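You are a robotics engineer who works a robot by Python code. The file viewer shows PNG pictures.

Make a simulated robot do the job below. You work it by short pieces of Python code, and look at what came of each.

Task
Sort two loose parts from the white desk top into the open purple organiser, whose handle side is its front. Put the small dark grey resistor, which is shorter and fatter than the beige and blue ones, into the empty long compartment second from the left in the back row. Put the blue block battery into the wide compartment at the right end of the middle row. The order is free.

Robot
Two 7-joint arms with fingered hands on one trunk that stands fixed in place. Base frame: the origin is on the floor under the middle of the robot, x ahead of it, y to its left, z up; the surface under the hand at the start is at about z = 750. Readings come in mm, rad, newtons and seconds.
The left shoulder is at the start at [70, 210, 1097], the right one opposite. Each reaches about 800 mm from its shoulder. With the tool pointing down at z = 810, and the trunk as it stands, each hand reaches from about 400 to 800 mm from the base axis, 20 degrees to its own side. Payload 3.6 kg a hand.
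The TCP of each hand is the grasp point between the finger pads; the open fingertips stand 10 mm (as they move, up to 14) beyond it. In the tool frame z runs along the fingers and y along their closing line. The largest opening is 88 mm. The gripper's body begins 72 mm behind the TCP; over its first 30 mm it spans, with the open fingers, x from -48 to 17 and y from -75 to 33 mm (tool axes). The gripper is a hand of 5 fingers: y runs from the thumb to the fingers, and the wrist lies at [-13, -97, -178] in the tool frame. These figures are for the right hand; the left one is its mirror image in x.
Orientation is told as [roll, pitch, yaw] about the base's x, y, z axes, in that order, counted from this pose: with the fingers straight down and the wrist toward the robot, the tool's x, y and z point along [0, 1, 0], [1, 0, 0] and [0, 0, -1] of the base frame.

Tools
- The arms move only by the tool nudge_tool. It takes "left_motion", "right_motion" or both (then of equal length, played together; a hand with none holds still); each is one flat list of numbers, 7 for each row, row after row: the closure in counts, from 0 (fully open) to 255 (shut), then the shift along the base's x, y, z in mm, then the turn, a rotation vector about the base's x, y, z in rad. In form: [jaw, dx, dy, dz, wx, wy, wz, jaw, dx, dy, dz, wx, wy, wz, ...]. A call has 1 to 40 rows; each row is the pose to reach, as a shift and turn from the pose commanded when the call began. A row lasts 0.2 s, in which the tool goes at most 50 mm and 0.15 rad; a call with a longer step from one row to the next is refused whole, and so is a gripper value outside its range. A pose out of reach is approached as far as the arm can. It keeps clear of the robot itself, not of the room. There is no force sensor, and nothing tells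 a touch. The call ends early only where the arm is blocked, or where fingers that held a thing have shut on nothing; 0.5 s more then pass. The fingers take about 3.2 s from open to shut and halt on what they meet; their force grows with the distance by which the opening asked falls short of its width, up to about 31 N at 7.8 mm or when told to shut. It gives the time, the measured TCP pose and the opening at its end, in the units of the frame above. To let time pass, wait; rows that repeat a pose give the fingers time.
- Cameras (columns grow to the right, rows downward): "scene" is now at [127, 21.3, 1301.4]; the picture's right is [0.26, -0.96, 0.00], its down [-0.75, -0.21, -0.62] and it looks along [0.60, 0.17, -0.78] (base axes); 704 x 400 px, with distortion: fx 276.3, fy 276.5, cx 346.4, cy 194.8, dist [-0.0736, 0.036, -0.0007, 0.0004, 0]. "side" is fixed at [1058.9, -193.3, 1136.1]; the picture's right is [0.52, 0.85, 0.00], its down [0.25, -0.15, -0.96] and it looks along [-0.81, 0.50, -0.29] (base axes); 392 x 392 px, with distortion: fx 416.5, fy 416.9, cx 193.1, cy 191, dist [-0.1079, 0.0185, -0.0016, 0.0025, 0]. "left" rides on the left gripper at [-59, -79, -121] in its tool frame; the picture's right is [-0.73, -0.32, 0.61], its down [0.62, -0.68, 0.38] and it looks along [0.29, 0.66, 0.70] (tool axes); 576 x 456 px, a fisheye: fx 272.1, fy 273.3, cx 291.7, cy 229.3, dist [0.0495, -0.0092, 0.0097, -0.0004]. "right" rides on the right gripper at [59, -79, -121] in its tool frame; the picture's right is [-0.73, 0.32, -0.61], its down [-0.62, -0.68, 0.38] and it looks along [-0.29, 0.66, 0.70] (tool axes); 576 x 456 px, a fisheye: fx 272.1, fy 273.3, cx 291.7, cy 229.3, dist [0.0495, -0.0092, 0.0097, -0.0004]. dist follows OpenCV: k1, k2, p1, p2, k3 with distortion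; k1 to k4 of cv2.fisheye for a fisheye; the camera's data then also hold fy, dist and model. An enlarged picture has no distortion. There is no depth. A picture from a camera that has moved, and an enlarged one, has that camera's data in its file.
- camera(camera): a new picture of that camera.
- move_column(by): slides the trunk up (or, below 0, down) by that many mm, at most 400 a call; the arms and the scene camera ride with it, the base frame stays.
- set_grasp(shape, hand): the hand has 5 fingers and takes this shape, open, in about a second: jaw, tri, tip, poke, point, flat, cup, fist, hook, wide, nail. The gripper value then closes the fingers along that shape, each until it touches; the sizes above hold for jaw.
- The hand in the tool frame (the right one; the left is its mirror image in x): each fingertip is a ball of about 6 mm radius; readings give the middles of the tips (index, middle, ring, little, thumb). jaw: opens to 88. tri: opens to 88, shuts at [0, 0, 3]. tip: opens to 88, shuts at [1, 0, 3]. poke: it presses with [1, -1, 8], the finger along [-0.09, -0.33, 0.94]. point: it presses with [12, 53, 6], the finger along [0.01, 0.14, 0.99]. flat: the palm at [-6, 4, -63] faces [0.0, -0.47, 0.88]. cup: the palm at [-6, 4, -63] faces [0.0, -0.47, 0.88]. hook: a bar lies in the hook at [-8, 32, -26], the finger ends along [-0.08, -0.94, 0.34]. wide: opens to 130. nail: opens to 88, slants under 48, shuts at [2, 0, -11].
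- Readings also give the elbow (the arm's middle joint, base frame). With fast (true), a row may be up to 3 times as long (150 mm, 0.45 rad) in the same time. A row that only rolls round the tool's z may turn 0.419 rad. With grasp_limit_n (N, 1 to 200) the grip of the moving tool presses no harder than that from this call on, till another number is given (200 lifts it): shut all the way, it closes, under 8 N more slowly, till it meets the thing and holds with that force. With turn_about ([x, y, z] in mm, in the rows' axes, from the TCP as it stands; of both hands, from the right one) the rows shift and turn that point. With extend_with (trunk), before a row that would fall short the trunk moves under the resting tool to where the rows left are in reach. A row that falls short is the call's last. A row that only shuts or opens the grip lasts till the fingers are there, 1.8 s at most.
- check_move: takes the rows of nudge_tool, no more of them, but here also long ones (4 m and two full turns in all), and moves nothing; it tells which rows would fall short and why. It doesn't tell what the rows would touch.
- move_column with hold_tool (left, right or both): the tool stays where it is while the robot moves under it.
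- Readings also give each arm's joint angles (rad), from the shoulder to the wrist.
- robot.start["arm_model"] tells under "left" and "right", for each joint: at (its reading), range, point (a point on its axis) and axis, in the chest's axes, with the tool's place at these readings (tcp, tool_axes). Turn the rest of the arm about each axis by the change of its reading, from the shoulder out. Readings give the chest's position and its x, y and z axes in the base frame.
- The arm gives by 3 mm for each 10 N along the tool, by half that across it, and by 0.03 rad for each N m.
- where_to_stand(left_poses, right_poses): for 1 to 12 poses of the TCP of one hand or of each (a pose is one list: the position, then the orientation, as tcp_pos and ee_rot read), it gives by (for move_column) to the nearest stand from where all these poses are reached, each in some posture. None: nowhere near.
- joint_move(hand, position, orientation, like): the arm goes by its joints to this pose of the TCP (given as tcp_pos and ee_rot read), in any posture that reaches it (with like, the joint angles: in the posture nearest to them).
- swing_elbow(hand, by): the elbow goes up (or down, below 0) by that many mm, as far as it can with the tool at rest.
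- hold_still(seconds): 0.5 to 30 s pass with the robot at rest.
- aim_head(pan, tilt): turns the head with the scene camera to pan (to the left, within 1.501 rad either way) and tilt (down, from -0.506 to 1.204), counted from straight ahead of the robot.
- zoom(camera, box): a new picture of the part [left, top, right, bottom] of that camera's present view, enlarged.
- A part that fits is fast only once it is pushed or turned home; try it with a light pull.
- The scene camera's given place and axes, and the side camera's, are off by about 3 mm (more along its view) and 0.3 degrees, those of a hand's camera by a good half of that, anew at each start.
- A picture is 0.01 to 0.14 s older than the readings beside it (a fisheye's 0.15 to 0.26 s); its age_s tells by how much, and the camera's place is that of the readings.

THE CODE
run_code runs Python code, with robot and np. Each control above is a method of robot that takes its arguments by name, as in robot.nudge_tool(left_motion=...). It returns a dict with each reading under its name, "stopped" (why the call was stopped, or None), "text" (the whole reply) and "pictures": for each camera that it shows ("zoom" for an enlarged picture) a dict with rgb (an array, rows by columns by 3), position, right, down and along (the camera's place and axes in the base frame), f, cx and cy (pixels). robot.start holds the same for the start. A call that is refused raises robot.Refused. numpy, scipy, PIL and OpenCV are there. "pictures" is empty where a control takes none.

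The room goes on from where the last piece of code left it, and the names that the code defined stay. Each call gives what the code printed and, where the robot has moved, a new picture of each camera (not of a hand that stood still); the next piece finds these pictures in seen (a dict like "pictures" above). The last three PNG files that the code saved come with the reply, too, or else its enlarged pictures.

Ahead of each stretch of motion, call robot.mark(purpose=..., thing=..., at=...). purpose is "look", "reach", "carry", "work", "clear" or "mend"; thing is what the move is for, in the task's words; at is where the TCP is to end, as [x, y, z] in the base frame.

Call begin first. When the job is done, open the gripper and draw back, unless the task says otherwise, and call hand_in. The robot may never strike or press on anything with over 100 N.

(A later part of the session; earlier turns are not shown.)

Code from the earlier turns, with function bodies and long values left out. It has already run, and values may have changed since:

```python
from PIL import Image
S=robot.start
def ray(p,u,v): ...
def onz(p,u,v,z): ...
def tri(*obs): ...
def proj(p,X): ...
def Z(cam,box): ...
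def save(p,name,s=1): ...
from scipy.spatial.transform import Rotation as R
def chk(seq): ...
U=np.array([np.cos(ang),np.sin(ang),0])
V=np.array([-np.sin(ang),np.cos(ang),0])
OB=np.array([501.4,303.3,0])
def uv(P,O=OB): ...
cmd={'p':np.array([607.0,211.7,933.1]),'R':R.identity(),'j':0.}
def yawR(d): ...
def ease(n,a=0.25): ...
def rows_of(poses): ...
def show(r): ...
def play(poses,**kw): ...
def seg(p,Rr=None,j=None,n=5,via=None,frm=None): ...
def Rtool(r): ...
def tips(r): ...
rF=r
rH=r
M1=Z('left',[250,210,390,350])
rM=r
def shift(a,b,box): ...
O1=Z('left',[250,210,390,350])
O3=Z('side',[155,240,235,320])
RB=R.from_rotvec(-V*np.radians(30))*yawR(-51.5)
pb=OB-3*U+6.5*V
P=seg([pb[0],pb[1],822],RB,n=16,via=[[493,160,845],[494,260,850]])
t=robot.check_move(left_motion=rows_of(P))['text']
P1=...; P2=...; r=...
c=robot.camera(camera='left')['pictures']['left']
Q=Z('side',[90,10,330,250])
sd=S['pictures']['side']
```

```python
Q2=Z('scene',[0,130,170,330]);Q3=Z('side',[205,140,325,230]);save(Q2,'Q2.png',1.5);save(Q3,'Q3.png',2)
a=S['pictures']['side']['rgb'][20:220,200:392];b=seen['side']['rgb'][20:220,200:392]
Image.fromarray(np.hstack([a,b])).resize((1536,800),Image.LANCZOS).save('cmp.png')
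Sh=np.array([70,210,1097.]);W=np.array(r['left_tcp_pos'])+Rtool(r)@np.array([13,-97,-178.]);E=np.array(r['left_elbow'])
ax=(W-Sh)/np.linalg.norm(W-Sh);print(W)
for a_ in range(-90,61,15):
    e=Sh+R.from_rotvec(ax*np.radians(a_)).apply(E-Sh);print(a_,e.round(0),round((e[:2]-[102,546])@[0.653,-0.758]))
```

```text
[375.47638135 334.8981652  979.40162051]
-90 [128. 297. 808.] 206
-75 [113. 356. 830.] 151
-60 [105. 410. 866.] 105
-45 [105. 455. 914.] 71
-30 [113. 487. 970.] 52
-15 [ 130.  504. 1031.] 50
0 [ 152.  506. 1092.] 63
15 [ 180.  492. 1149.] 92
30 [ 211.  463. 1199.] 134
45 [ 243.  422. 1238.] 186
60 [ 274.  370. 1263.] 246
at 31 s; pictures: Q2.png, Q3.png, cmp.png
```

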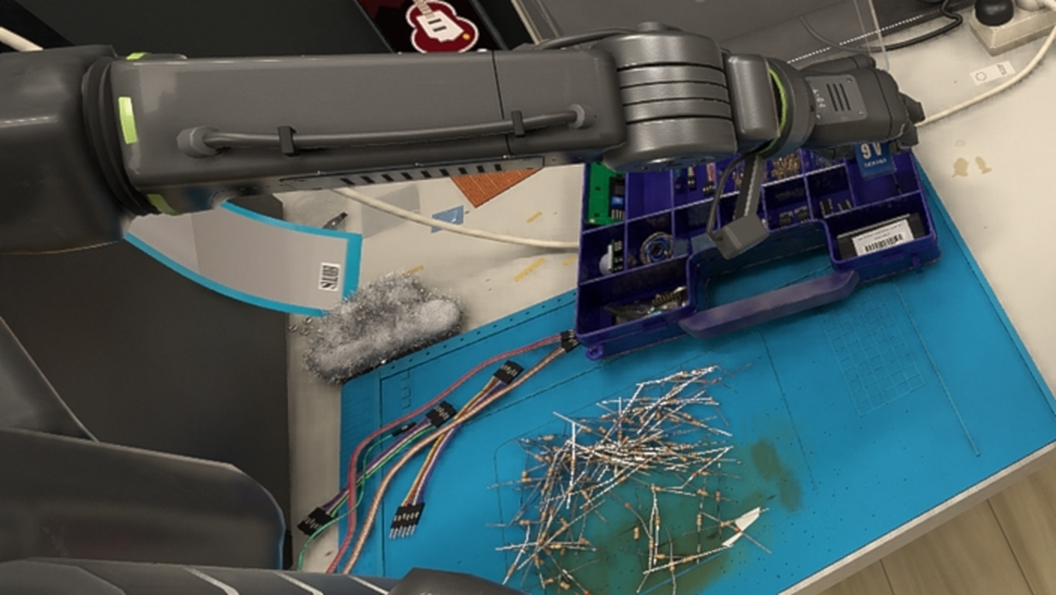

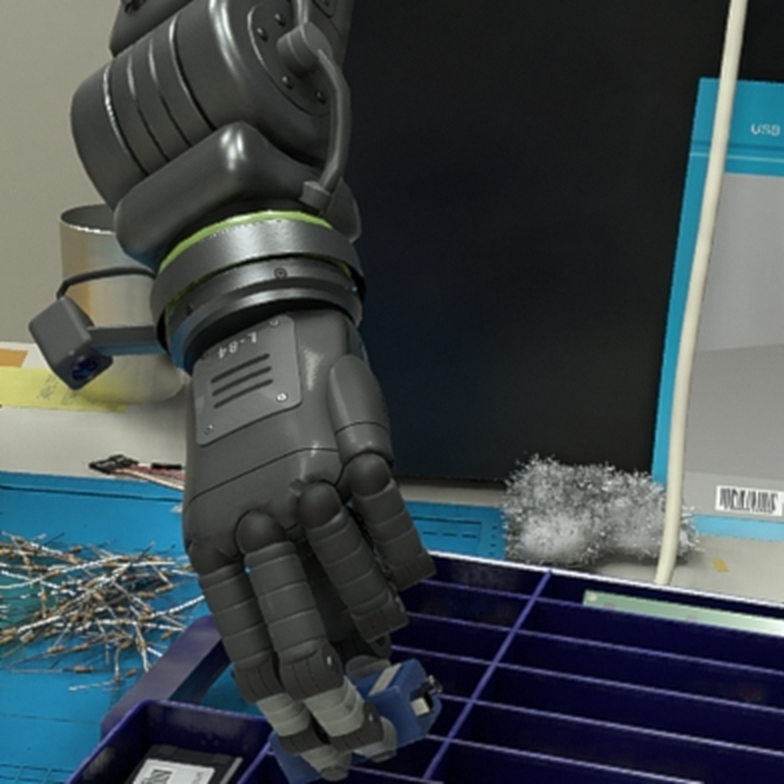

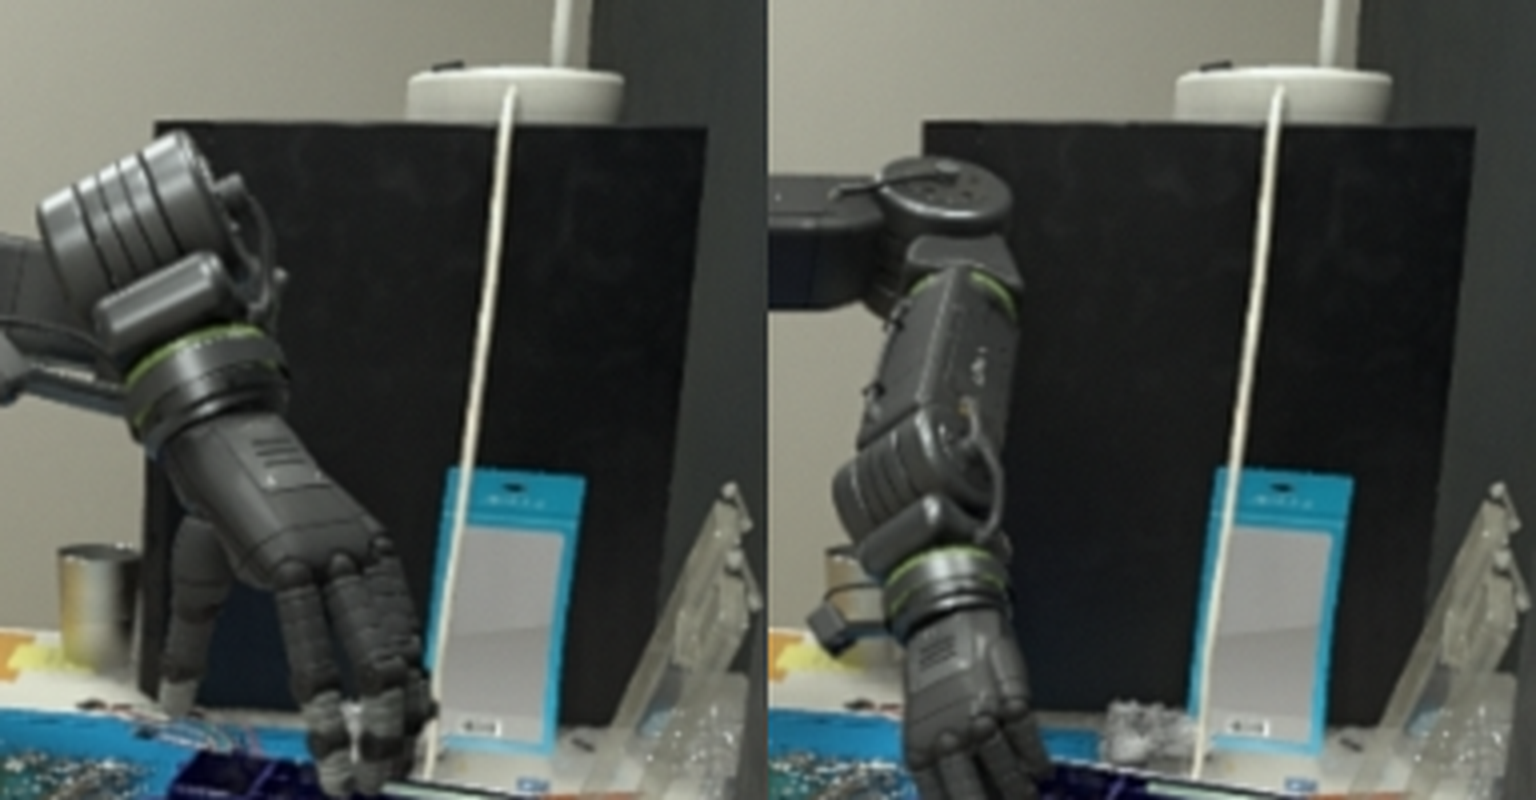

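```python
T1=onz(Q2,290/1.5,560/1.5,750);T2=onz(Q2,287/1.5,330/1.5,750);print(T1,T2,onz(Q3,200,240,750),onz(Q3,250,241,750))
robot.mark(purpose='mend',thing='elbow at the computer case',at=[float(pb[0]),float(pb[1]),822])
r=robot.swing_elbow(hand='left',by=80);show(r);print(r['chest axes'])
P1=Z('left',[230,170,430,370]);P3=Z('side',[210,190,310,290]);P2=Z('scene',[235,145,305,225]);print([uv(x) for x in tips(r)])
save(P1,'P1.png',1.5);save(P3,'P3.png',2);save(P2,'P2.png')
```

```text
[124.91242927 556.67469688 750.        ] [258.13806547 704.89671786 750.        ] [170.33200389 609.20128254 750.        ] [196.58544894 646.37250057 750.        ]
{'stopped': 'stopped (left hand): the arm was blocked; the commanded pose is now the measured one', 't': 31.7, 'left_tcp_pos': [498.3, 301.9, 822.2], 'left_ee_rot': [0.523, -0.026, -0.907], 'left_width': 19.6, 'left_fingertips': [[-7.6, 15.7, 3.4], [7.2, 14.9, 3.0], [21.5, -3.6, -54.9], [30.9, -4.9, -59.2], [-0.3, -19.8, 2.8]], 'left_joint angles': [1.768, 1.381, -2.187, 2.136, 0.656, -0.517, 0.208], 'left_elbow': [154.2, 506.5, 1093.2], 'chest position': [11.8, -4.3, 1095.2]}
[[0.9999, -0.0001, -0.0111], [0.0001, 1.0, 0.0033], [0.0111, -0.0033, 0.9999]]
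[array([ -7.3, -15.5, 815.9]), array([  5.2, -13.8, 823.6]), array([-12.4,   5.2, 880.4]), array([ -6.5,   7.1, 888.8]), array([ -3.3,  20.4, 819.1])]
at 32 s; pictures: scene, side, P1.png, P3.png, P2.png
```

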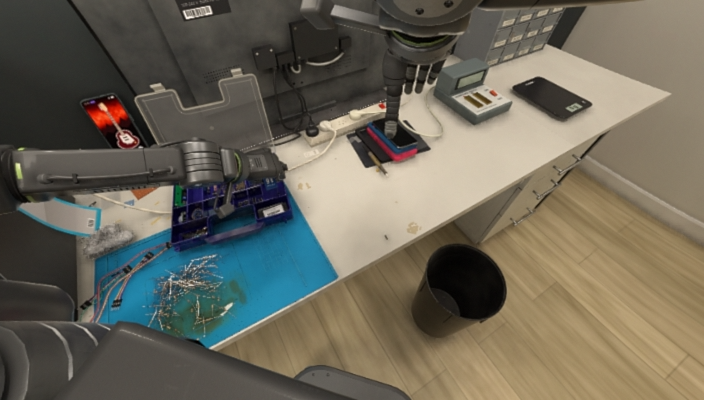

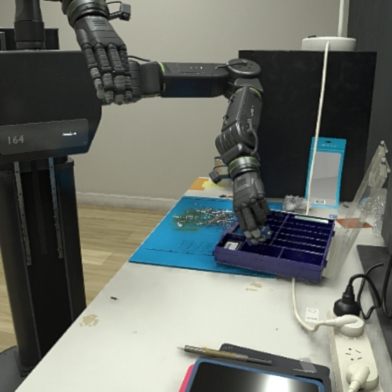

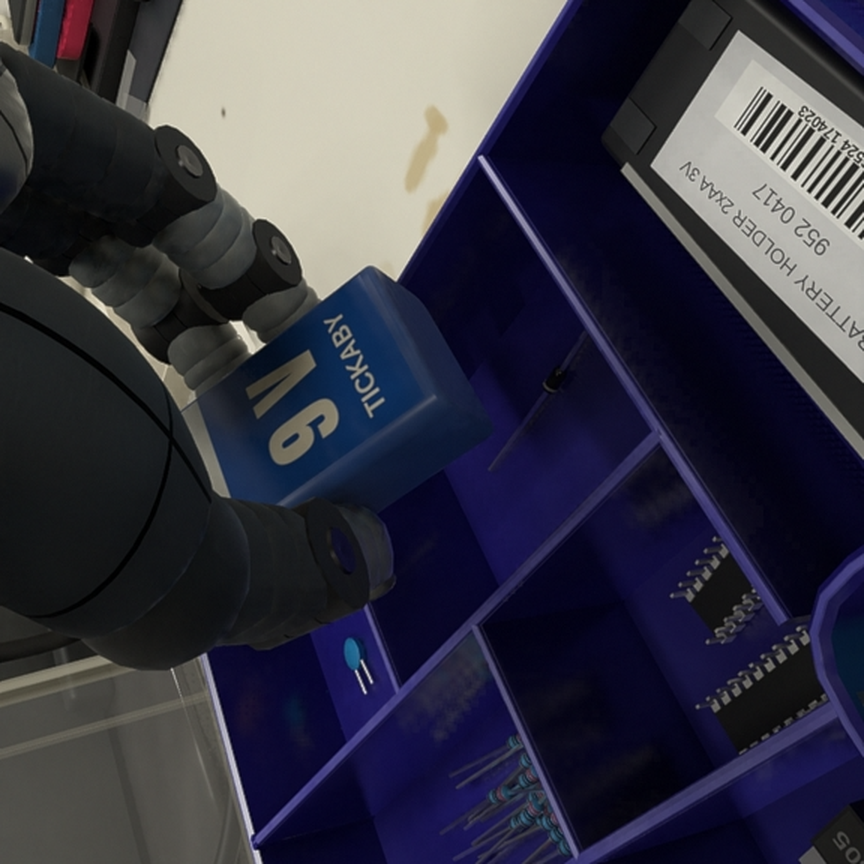

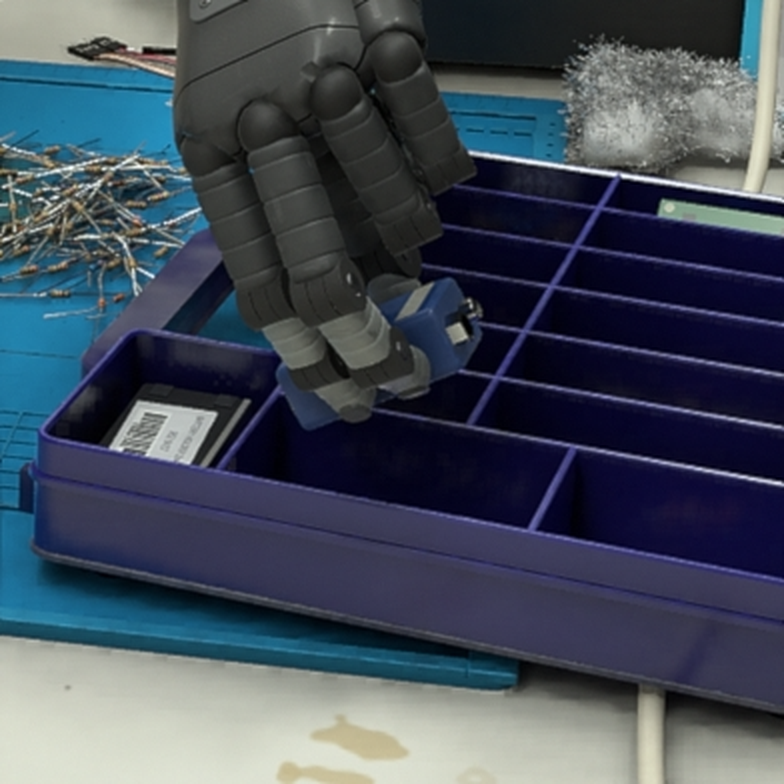

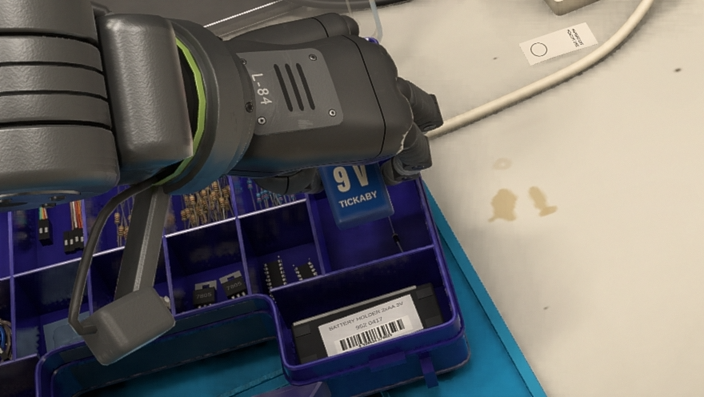

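```python
cmd.update(p=np.array(r['left_tcp_pos']),R=R.from_euler('xyz',r['left_ee_rot']),j=255)
TN=np.array([0.744,-0.668]);TP=np.array([125,557.])
def tow(e): return round(float((np.array(e)[:2]-TP)@TN),1)
tg=cmd['p']+np.array([22,-21,0])
robot.mark(purpose='mend',thing='elbow at the computer case',at=[float(x) for x in tg])
r=play(seg(tg,n=4));print(tow(r['left_elbow']),r['chest axes'])
```

```text
{'stopped': None, 't': 33.1, 'left_tcp_pos': [517.7, 285.3, 821.3], 'left_ee_rot': [0.521, -0.032, -0.905], 'left_width': 19.2, 'left_fingertips': [[-7.6, 14.9, 3.8], [7.2, 14.9, 3.0], [21.5, -3.6, -54.9], [30.9, -4.9, -59.2], [-0.9, -20.1, 2.7]], 'left_joint angles': [1.676, 1.26, -2.086, 2.063, 0.653, -0.545, 0.267], 'left_elbow': [186.4, 496.8, 1094.5], 'chest position': [2.6, 2.1, 1095.5]}
85.9 [[1.0, 0.0001, -0.0025], [-0.0001, 1.0, -0.0016], [0.0025, 0.0016, 1.0]]
at 33 s; pictures: scene, right, left, side
```

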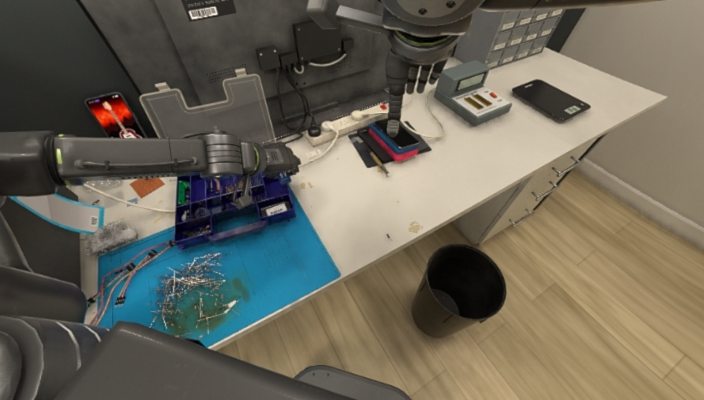

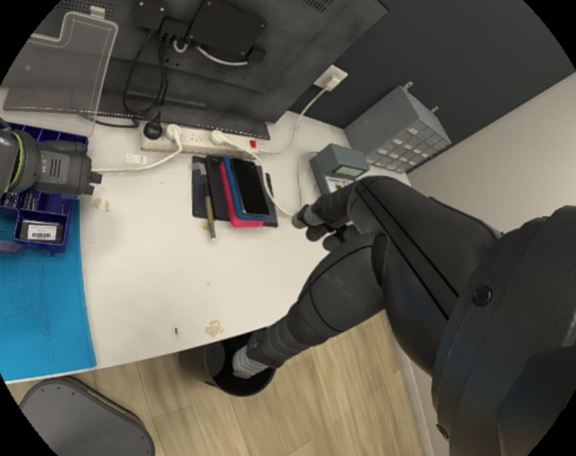

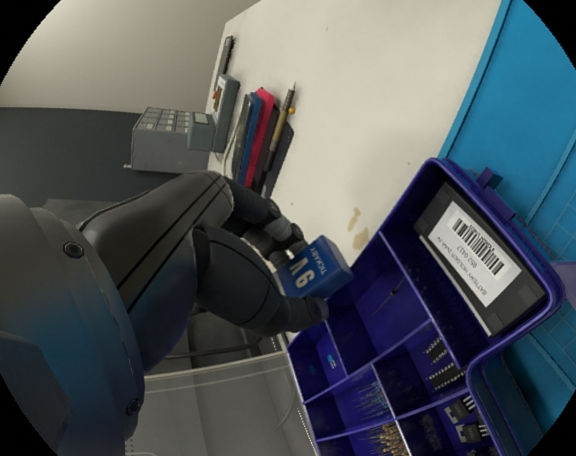

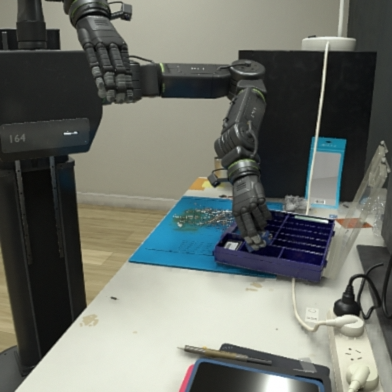

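```python
r=robot.swing_elbow(hand='left',by=120);show(r);print(tow(r['left_elbow']))
P1=Z('left',[250,210,390,350]);P3=Z('side',[210,190,310,290]);P2=Z('scene',[235,145,305,225]);print([uv(x) for x in tips(r)])
save(P1,'P1.png',1);save(P3,'P3.png',2);save(P2,'P2.png');print(shift(M1,P1,(155,170,255,300)),shift(M1,P1,(225,135,300,250)))
print(robot.check_move(left_motion=[255,0,0,0,0,0,0])['text'],tips(r).round(1))
```

```text
{'stopped': None, 't': 34.2, 'left_tcp_pos': [517.6, 285.3, 820.9], 'left_ee_rot': [0.521, -0.034, -0.905], 'left_width': 19.9, 'left_fingertips': [[-7.6, 14.9, 3.8], [7.2, 14.9, 3.0], [21.5, -3.6, -54.9], [30.9, -4.9, -59.2], [-0.9, -20.1, 2.7]], 'left_joint angles': [2.025, 1.145, -2.529, 2.061, 0.459, -0.447, 0.595], 'left_elbow': [208.9, 486.5, 1135.9], 'chest position': [4.2, 1.9, 1095.2]}
109.5
[array([-8.000e-01, -3.940e+01,  8.143e+02]), array([ 11.6, -38.4, 822.4]), array([ -6. , -19. , 879.1]), array([-1.000e-01, -1.700e+01,  8.874e+02]), array([  2.4,  -4. , 817.4])]
(2, 0, 0.81) (2, -1, 0.94)
every row is in reach
left fingertips at the last pose, as now bent (base frame): [[523.0, 270.0, 816.0], [532.0, 278.0, 823.0], [506.0, 284.0, 880.0], [511.0, 289.0, 888.0], [506.0, 301.0, 818.0]] [[523.3 270.5 814.3]
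 [532.9 278.4 822.4]
 [507.3 284.3 879.1]
 [511.1 289.3 887.4]
 [505.7 301.4 817.4]]
at 34 s; pictures: scene, side, P1.png, P3.png, P2.png
```

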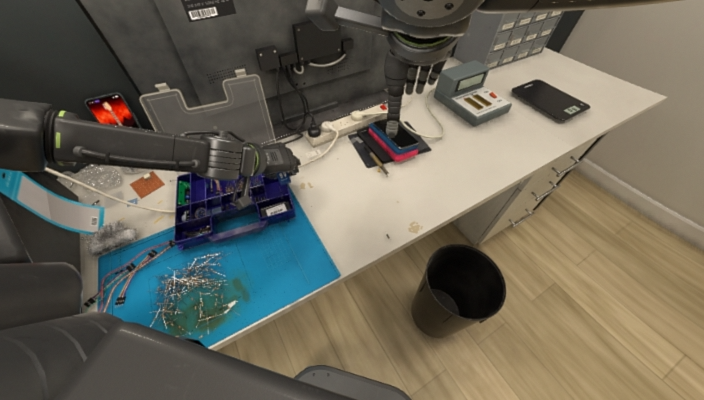

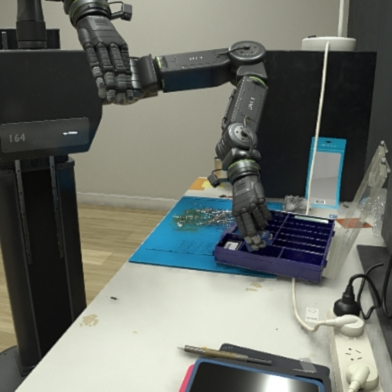

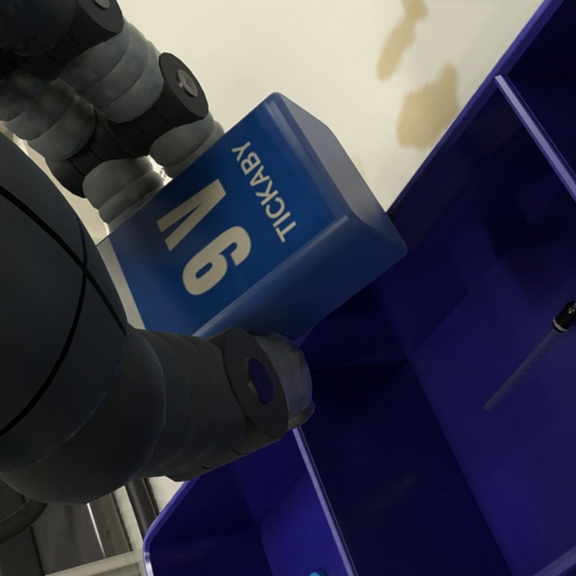

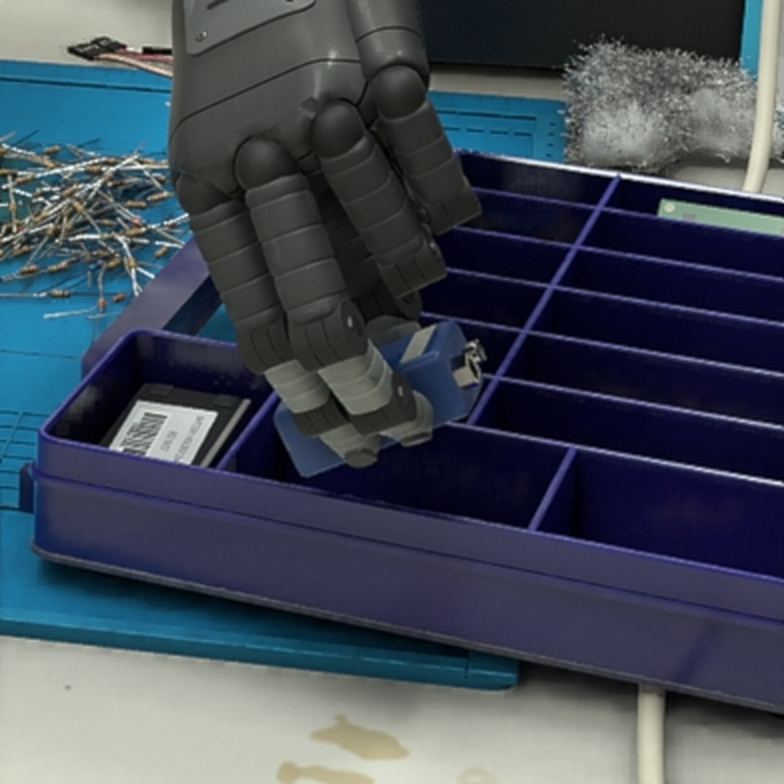

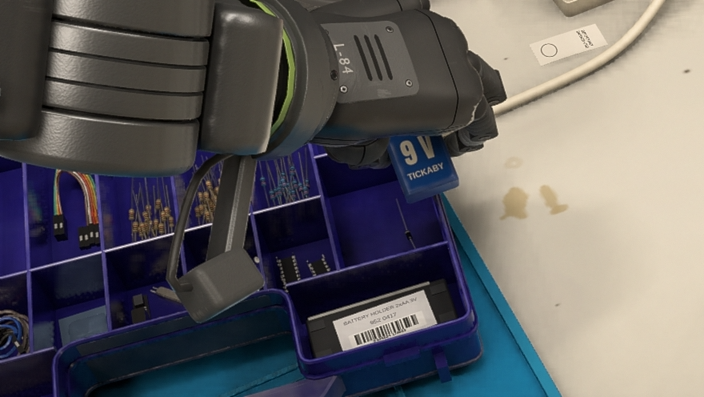

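```python
am=S['arm_model']['left'];qa=np.array(am['at']);PT=np.array(am['point']);AX=np.array(am['axis']);RG=np.array(am['range'])
CH=np.array([4.2,0.4,1096.4]);CA=np.array(S['chest axes']).T
R0=np.array([[0,1,0],[1,0,0],[0,0,-1.]])
def fk(q,dz=0):
    Rm=np.eye(3);t=np.zeros(3);pts=[]
    for i in range(7):
        pts.append(Rm@PT[i]+t)
        Ri=R.from_rotvec(AX[i]/np.linalg.norm(AX[i])*(q[i]-qa[i])).as_matrix()
        t=Rm@(PT[i]-Ri@PT[i])+t;Rm=Rm@Ri
    f=lambda p:CA@p+CH+[0,0,dz]
    return f(Rm@np.array(am['tcp'])+t),CA@Rm@np.array(am['tool_axes']).T,[f(p) for p in pts]
for rr in (S,rF,rH,rM,r):
    p,Rm,pts=fk(rr['left_joint angles']);print((p-rr['left_tcp_pos']).round(1),(pts[3]-rr['left_elbow']).round(1))
def circle(p,Rr,dz=0):
    Sh=np.array([70,211,1096.+dz]);W=np.array(p)+Rr.as_matrix()@R0@np.array([13,-97,-178.])
    d=np.linalg.norm(W-Sh);ax=(W-Sh)/d;a=(308.1**2-292.7**2+d*d)/(2*d);rad=np.sqrt(308.1**2-a*a)
    l=np.cross([0,0,1],ax);l/=np.linalg.norm(l);up=np.cross(ax,l)
    return lambda s:Sh+a*ax+rad*(np.cos(np.radians(s))*l+np.sin(np.radians(s))*up)
for tilt in (0,10,15,20,30):
  for z in (822,802):
    f=circle([pb[0],pb[1],z],R.from_rotvec(-V*np.radians(tilt))*yawR(-54.5))
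    print(tilt,z,[(s,tow(f(s)),round(f(s)[2])) for s in (-15,0,10,20,30)])
```

```text
[-2.  -1.4  1.6] [ 2.2 -2.1  2.9]
[-3.2 -2.4  0.7] [3.3 0.7 1.3]
[-2.4 -1.5  1.3] [ 0.6 -0.8  1.5]
[-1.3 -1.2  2.2] [ 0.9 -0.3 -1.8]
[-0.9 -0.5  2.7] [-0.2 -4.3  1.5]
0 822 [(-15, 83.5, 993), (0, 81.5, 1046), (10, 87.5, 1081), (20, 99.2, 1115), (30, 116.2, 1147)]
0 802 [(-15, 84.9, 984), (0, 83.8, 1035), (10, 90.3, 1070), (20, 102.4, 1103), (30, 119.7, 1135)]
10 822 [(-15, 67.7, 989), (0, 66.2, 1045), (10, 73.0, 1082), (20, 85.8, 1119), (30, 104.2, 1153)]
10 802 [(-15, 68.8, 980), (0, 68.3, 1034), (10, 75.7, 1071), (20, 89.0, 1107), (30, 107.9, 1140)]
15 822 [(-15, 60.8, 986), (0, 59.6, 1043), (10, 66.9, 1082), (20, 80.3, 1119), (30, 99.5, 1154)]
15 802 [(-15, 61.7, 977), (0, 61.7, 1033), (10, 69.6, 1070), (20, 83.6, 1107), (30, 103.2, 1141)]
20 822 [(-15, 54.4, 983), (0, 53.8, 1041), (10, 61.6, 1080), (20, 75.7, 1118), (30, 95.6, 1154)]
20 802 [(-15, 55.2, 974), (0, 55.9, 1031), (10, 64.4, 1069), (20, 79.0, 1106), (30, 99.5, 1141)]
30 822 [(-15, 43.3, 975), (0, 44.3, 1035), (10, 53.5, 1075), (20, 69.0, 1114), (30, 90.6, 1150)]
30 802 [(-15, 44.1, 966), (0, 46.4, 1024), (10, 56.4, 1063), (20, 72.6, 1101), (30, 94.7, 1136)]
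at 34 s; pictures: none, as the robot has not moved
```

```python
pb=OB+2.5*U+5*V
RB=R.from_rotvec(-V*np.radians(12))*yawR(-55)
off=np.array(r['left_tcp_pos'])-cmd['p'];print(off)
cmd['p']=np.array([517.4,285.6,821.3]);cmd['R']=R.from_euler('xyz',r['left_ee_rot'])
robot.mark(purpose='carry',thing='blue block battery',at=[float(pb[0]),float(pb[1]),803])
P=seg([pb[0],pb[1],803.3],RB,n=8,via=[[pb[0],pb[1],822]])
print(np.array([uv(p) for j,p,_ in P]).round(0))
r=play(P);print(tow(r['left_elbow']),uv(r['left_tcp_pos']))
np.set_printoptions(suppress=True)
P1=Z('left',[230,170,430,370]);P3=Z('side',[210,190,310,290]);P2=Z('scene',[235,145,305,225]);print([uv(x) for x in tips(r)])
save(P1,'P1.png',1.5);save(P3,'P3.png',2);save(P2,'P2.png')
```

```text
[-2.7  4.4 -1.3]
[[  3. -21. 821.]
 [  3. -15. 821.]
 [  3.  -8. 820.]
 [  3.  -2. 817.]
 [  3.   2. 814.]
 [  2.   4. 809.]
 [  2.   5. 805.]
 [  2.   5. 803.]]
{'stopped': None, 't': 36.5, 'left_tcp_pos': [501.6, 308.7, 803.6], 'left_ee_rot': [0.21, -0.001, -0.962], 'left_width': 20.5, 'left_fingertips': [[-7.6, 14.9, 3.8], [7.2, 14.9, 3.0], [21.5, -3.6, -54.9], [30.9, -4.9, -59.2], [0.7, -20.6, 3.0]], 'left_joint angles': [1.979, 1.199, -2.457, 1.857, 1.744, -0.38, -0.576], 'left_elbow': [199.3, 490.0, 1127.5], 'chest position': [4.2, 2.0, 1095.6]}
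100.0 [  3.2   4.3 803.6]
[array([ -3.4, -10.6, 798.3]), array([ 10.9, -10.6, 802.2]), array([ 12.8,   8. , 861.8]), array([ 21.1,   9.3, 867.9]), array([  4.5,  24.9, 800.8])]
at 36 s; pictures: scene, left, side, P1.png, P3.png, P2.png
```

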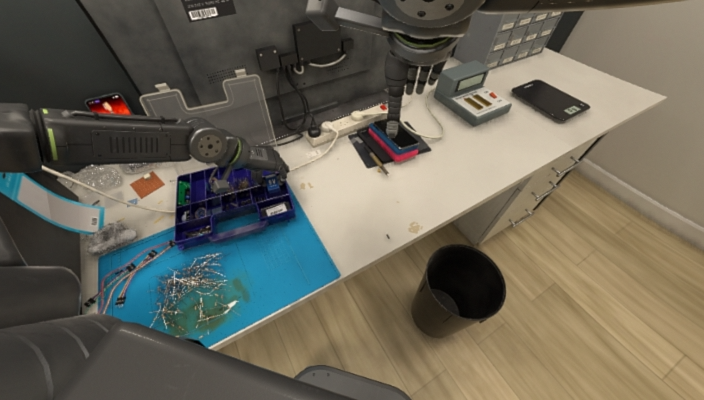

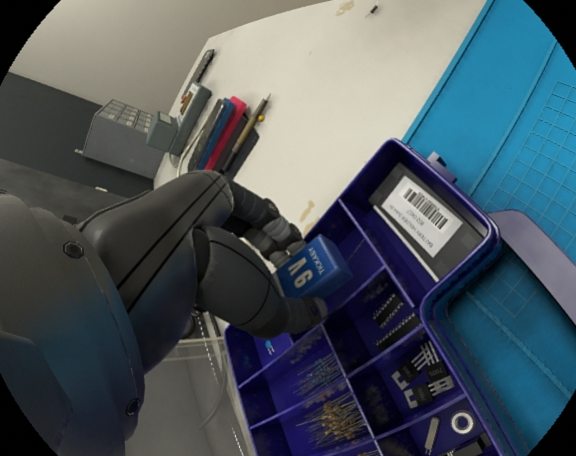

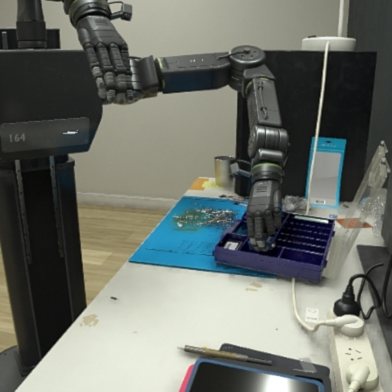

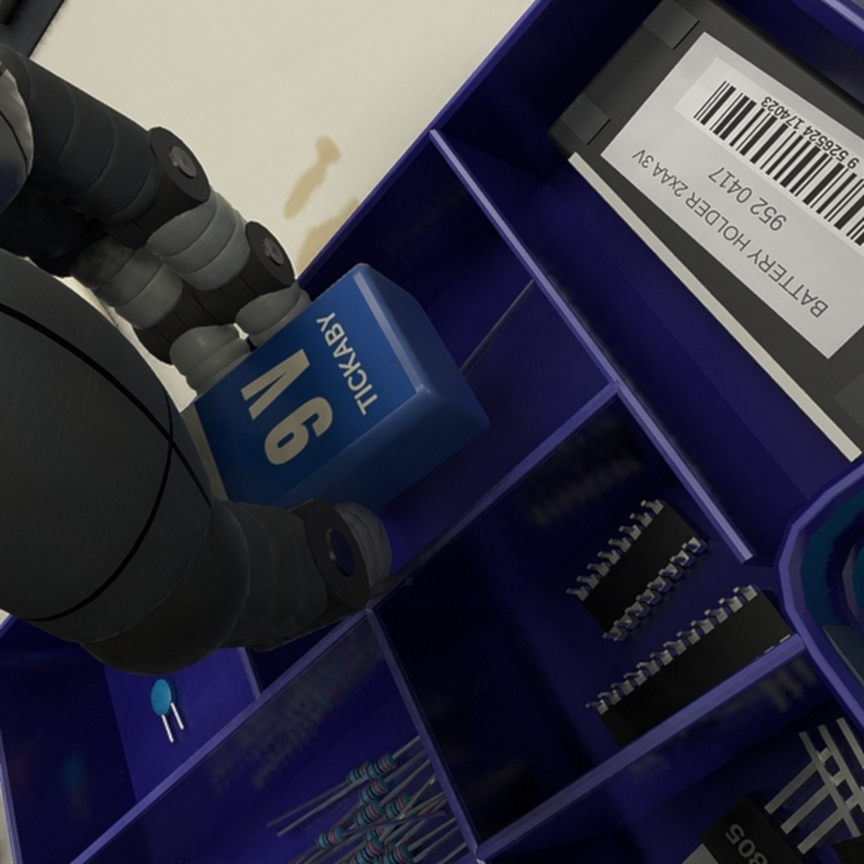

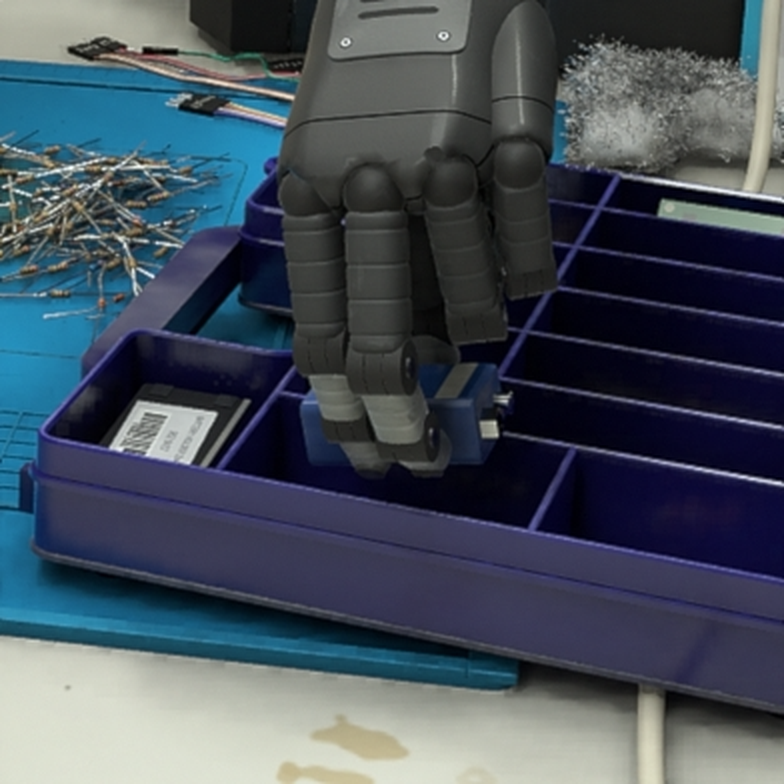

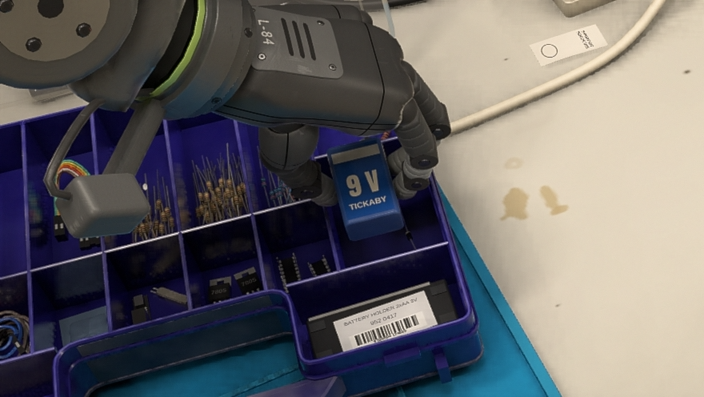

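```python
robot.mark(purpose='clear',thing='blue block battery',at=[507,295,845])
p=cmd['p'].copy()
P=[(165,p,RB),(165,p,RB)]
P+=seg([507,295,845],yawR(-55),165,n=5,via=[[p[0],p[1],830]],frm=P[-1])
r=play(P);print(tow(r['left_elbow']))
P1=Z('left',[230,170,430,370]);P3=Z('scene',[370,220,405,252]);P2=Z('scene',[235,145,305,225]);P4=Z('right',[155,310,200,350]);P5=Z('side',[95,280,135,320])
save(P1,'P1.png',1.5);save(P2,'P2.png');Image.fromarray(np.hstack([P3['rgb'][:392],P4['rgb'][92:484],P5['rgb']])).save('P3.png')
```

```text
{'stopped': None, 't': 39.2, 'left_tcp_pos': [506.2, 294.6, 846.5], 'left_ee_rot': [0.002, 0.003, -0.964], 'left_width': 29.3, 'left_fingertips': [[-7.2, 21.0, 5.0], [6.9, 21.0, 4.3], [20.6, -5.7, -45.8], [31.4, -6.5, -52.0], [0.7, -23.8, 3.4]], 'left_joint angles': [1.833, 1.208, -2.119, 1.744, 2.026, -0.705, -0.703], 'left_elbow': [204.7, 488.1, 1115.5], 'chest position': [2.6, 2.4, 1095.4]}
105.3
at 39 s; pictures: scene, left, side, P1.png, P2.png, P3.png
```

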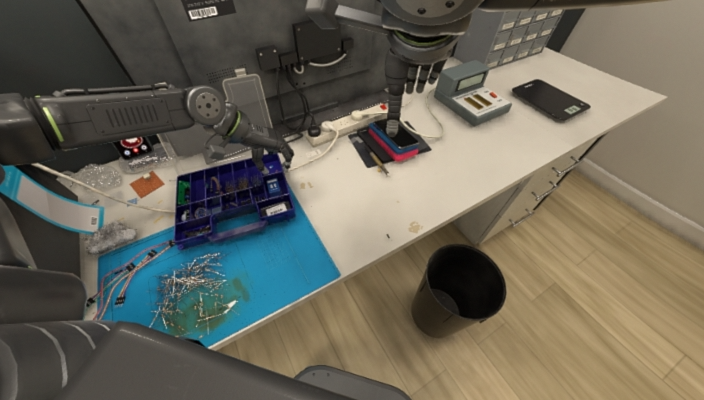

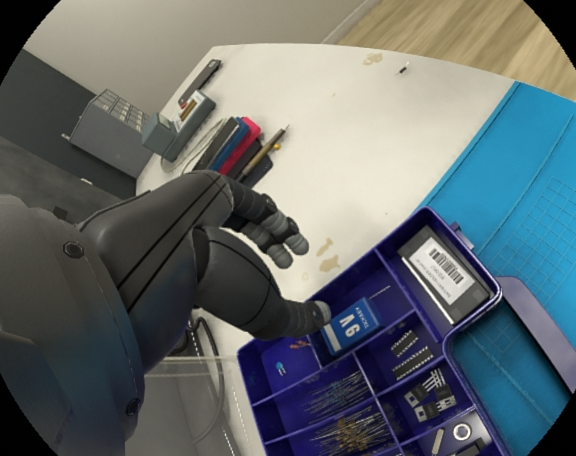

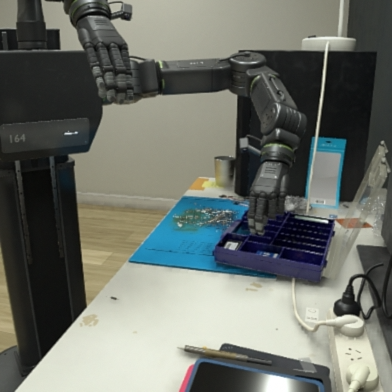

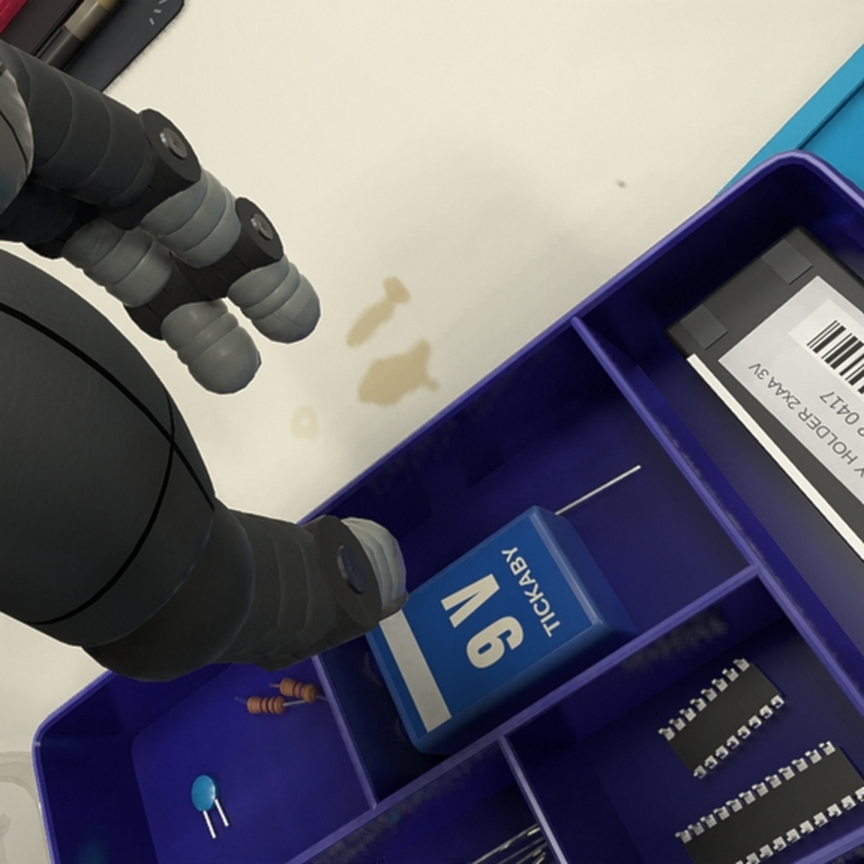

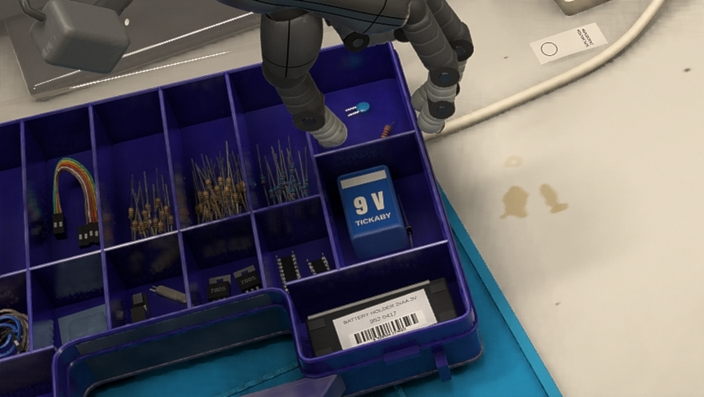

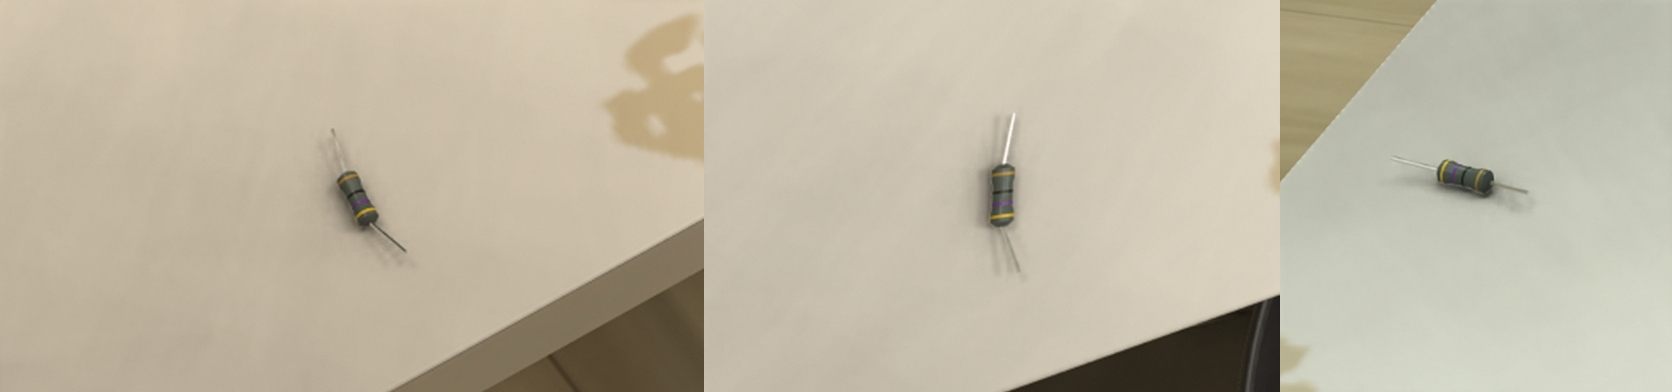

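```python
def t3(a,b,c): return tri((P3,*a),(P4,b[0]-704,b[1]+92),(P5,c[0]-1280,c[1]))
print('mid',t3((358,199),(1002,195),(1466,178)))
e1=t3((346,172),(1003,164),(1493,184));e2=t3((371,224),(1001,227),(1438,170));print(e1,e2,np.degrees(np.arctan2(*(e1[0]-e2[0])[[1,0]])))
print(t3((333,129),(1014,114),(1527,192)),t3((406,251),(1019,272),(1391,157)))
OR=np.array([448.8,489.9,0])
for dz in (0,150,200,250,280):
  for yaw in (0,20,35,55,70):
    out=[]
    for z in (825,770):
        f=circle([OR[0],OR[1],z],yawR(yaw),dz);out.append((min(tow(f(s)) for s in range(-90,91,5)),tow(f(20)),tow(f(40))))
    print(dz,yaw,out)
for yaw in (0,35,60):
    print(robot.where_to_stand(left_poses=[[458,14,750,0,0,-0.96],[449,490,770,0,0,float(np.radians(yaw))]])['text'])
```

```text
mid (array([458.1,  14.7, 752. ]), [0.6, 0.2, 0.4])
(array([462.8,  17.9, 752.3]), [0.6, 0.3, 0.5]) (array([453.4,  11.4, 752.2]), [0.5, 0.3, 0.2]) 34.66344585350058
(array([470.6,  21.6, 753.6]), [0.4, 0.2, 0.2]) (array([448.2,   4.4, 754.4]), [0.5, 0.2, 0.3])
0 0 [(-18.4, -4.7, 33.4), (-10.6, 2.8, 39.8)]
0 20 [(-14.8, 0.6, 41.4), (-7.5, 8.3, 48.6)]
0 35 [(-4.6, 12.2, 54.4), (2.1, 20.3, 62.5)]
0 55 [(17.4, 35.9, 78.8), (23.6, 44.6, 88.2)]
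0 70 [(38.4, 57.6, 99.8), (44.5, 66.7, 110.0)]
150 0 [(12.8, 25.2, 58.3), (34.0, 45.1, 74.6)]
150 20 [(14.3, 29.9, 67.0), (33.8, 48.4, 82.3)]
150 35 [(22.9, 41.7, 81.6), (41.7, 59.7, 96.4)]
150 55 [(43.4, 66.4, 108.4), (61.5, 84.1, 123.1)]
150 70 [(63.7, 88.8, 131.0), (81.8, 106.7, 145.8)]
200 0 [(31.8, 43.0, 72.9), (60.8, 70.2, 94.9)]
200 20 [(31.8, 46.5, 80.7), (58.0, 71.0, 100.5)]
200 35 [(39.7, 57.9, 94.9), (64.9, 81.3, 113.6)]
200 55 [(59.6, 82.3, 121.6), (84.2, 105.0, 139.6)]
200 70 [(79.9, 104.8, 144.3), (104.9, 127.7, 162.2)]
250 0 [(57.7, 67.3, 92.6), (100.5, 107.2, 124.8)]
250 20 [(55.3, 68.4, 98.4), (92.2, 102.5, 125.5)]
250 35 [(62.3, 78.8, 111.7), (97.4, 110.7, 136.6)]
250 55 [(81.6, 102.6, 137.7), (116.2, 133.4, 161.2)]
250 70 [(102.3, 125.3, 160.4), (138.0, 156.6, 183.7)]
280 0 [(78.3, 86.5, 108.1), (140.4, 144.4, 154.8)]
280 20 [(73.5, 85.3, 111.8), (122.1, 129.9, 147.1)]
280 35 [(79.7, 94.7, 124.1), (124.9, 135.5, 155.7)]
280 55 [(98.7, 117.9, 149.5), (143.5, 157.2, 178.9)]
280 70 [(119.8, 140.8, 172.1), (167.5, 181.6, 201.8)]
by: 0.0
by: 0.0
by: 0.0
at 39 s; pictures: scene, side
```

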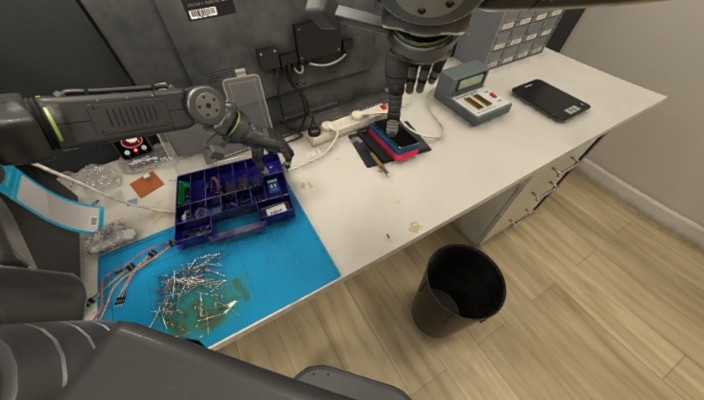

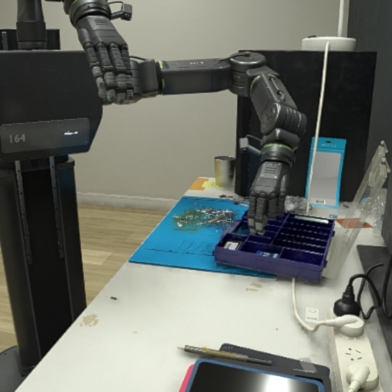

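```python
robot.mark(purpose='look',thing='room above the desk',at=[float(x) for x in cmd['p']])
rr=robot.aim_head(pan=0.55,tilt=0.1)
UP=robot.camera(camera='scene')['pictures']['scene'];save(UP,'UP.png',2);print({a:b for a,b in UP.items() if a!='rgb'})
```

```text
{'position': array([ 132.1,   49.9, 1370.4]), 'right': array([ 0.5218, -0.8531, -0.0002]), 'down': array([-0.0869, -0.053 , -0.9948]), 'along': array([ 0.8486,  0.5191, -0.1018]), 'f': 276.3, 'cx': 346.4, 'cy': 194.8, 'fy': 276.5, 'dist': array([-0.0736,  0.036 , -0.0007,  0.0004,  0.    ]), 'model': 'radial', 'age_s': 0.052}
at 41 s; pictures: scene, side, UP.png
```

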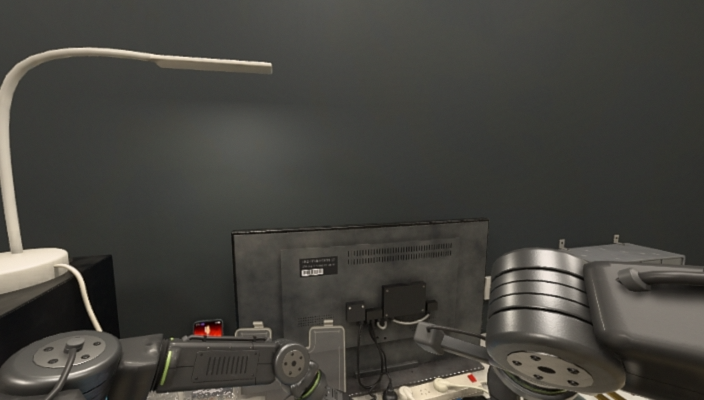

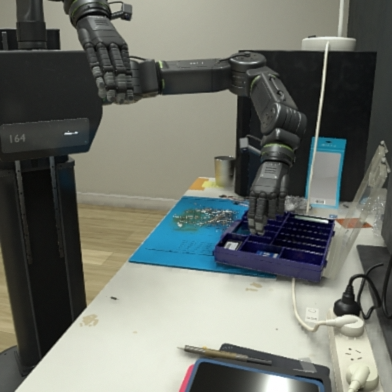

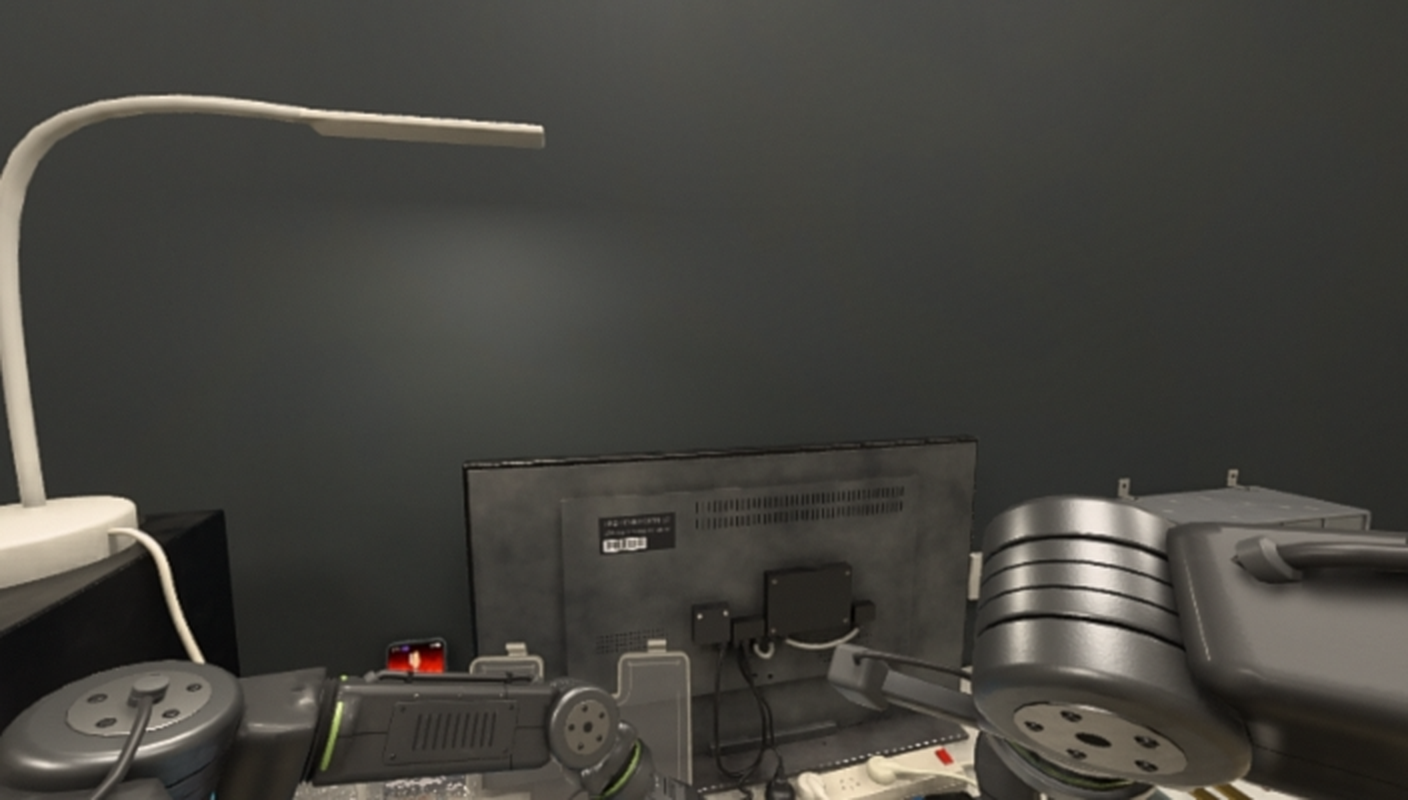

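```python
robot.mark(purpose='reach',thing='small dark grey resistor',at=[458,14.7,750])
robot.aim_head(pan=0.5,tilt=1.05)
r=robot.move_column(by=270,hold_tool='left');show(r);print(tow(r['left_elbow']))
if not r['stopped']:
    r=robot.set_grasp(shape='nail',hand='left');print(r['text'])
```

```text
{'stopped': None, 't': 46.9, 'left_tcp_pos': [506.3, 294.4, 846.1], 'left_ee_rot': [0.002, 0.003, -0.964], 'left_width': 29.3, 'left_fingertips': [[-7.2, 21.0, 5.0], [6.9, 21.0, 4.3], [20.6, -5.7, -45.8], [31.4, -6.5, -52.0], [0.7, -23.8, 3.4]], 'left_joint angles': [0.956, 0.833, -1.77, 1.073, 2.463, -0.442, -1.475], 'left_elbow': [255.2, 418.3, 1230.3], 'chest position': [4.6, 1.7, 1364.3]}
189.5
t: 47.8
left_tcp_pos: [506.4, 294.6, 846.4]
left_ee_rot: [0.002, 0.003, -0.964]
left_width: 77.4
left_shape: nail
left_fingertips: [[-0.9, 46.4, 2.7], [8.4, -3.1, -36.7], [20.6, -5.7, -45.8], [31.4, -6.5, -52.0], [-0.1, -49.1, 1.0]]
left_joint angles: [0.958, 0.834, -1.772, 1.077, 2.461, -0.44, -1.473]
left_elbow: [255.2, 418.3, 1230.3]
right_tcp_pos: [444.3, 42.6, 1361.4]
right_ee_rot: [-0.002, 0.002, 0.002]
right_width: 87.7
right_shape: jaw
right_fingertips: [[4.8, 49.4, 2.0], [-8.6, 50.3, 2.8], [-23.9, 50.0, 0.5], [-36.4, 47.4, -16.7], [-0.4, -50.6, 1.3]]
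right_joint angles: [2.297, 0.26, -1.73, 1.868, 1.604, -1.415, 1.597]
right_elbow: [297.1, -261.9, 1562.0]
trunk travel left (down, up): [-901.0, 39.0]
chest position: [4.6, 1.8, 1364.3]
chest axes: [[1.0, 0.0, -0.0027], [0.0, 1.0, -0.0012], [0.0027, 0.0012, 1.0]]
head pan, tilt: [0.499, 1.049]
at 48 s; pictures: scene, right, left, side
```

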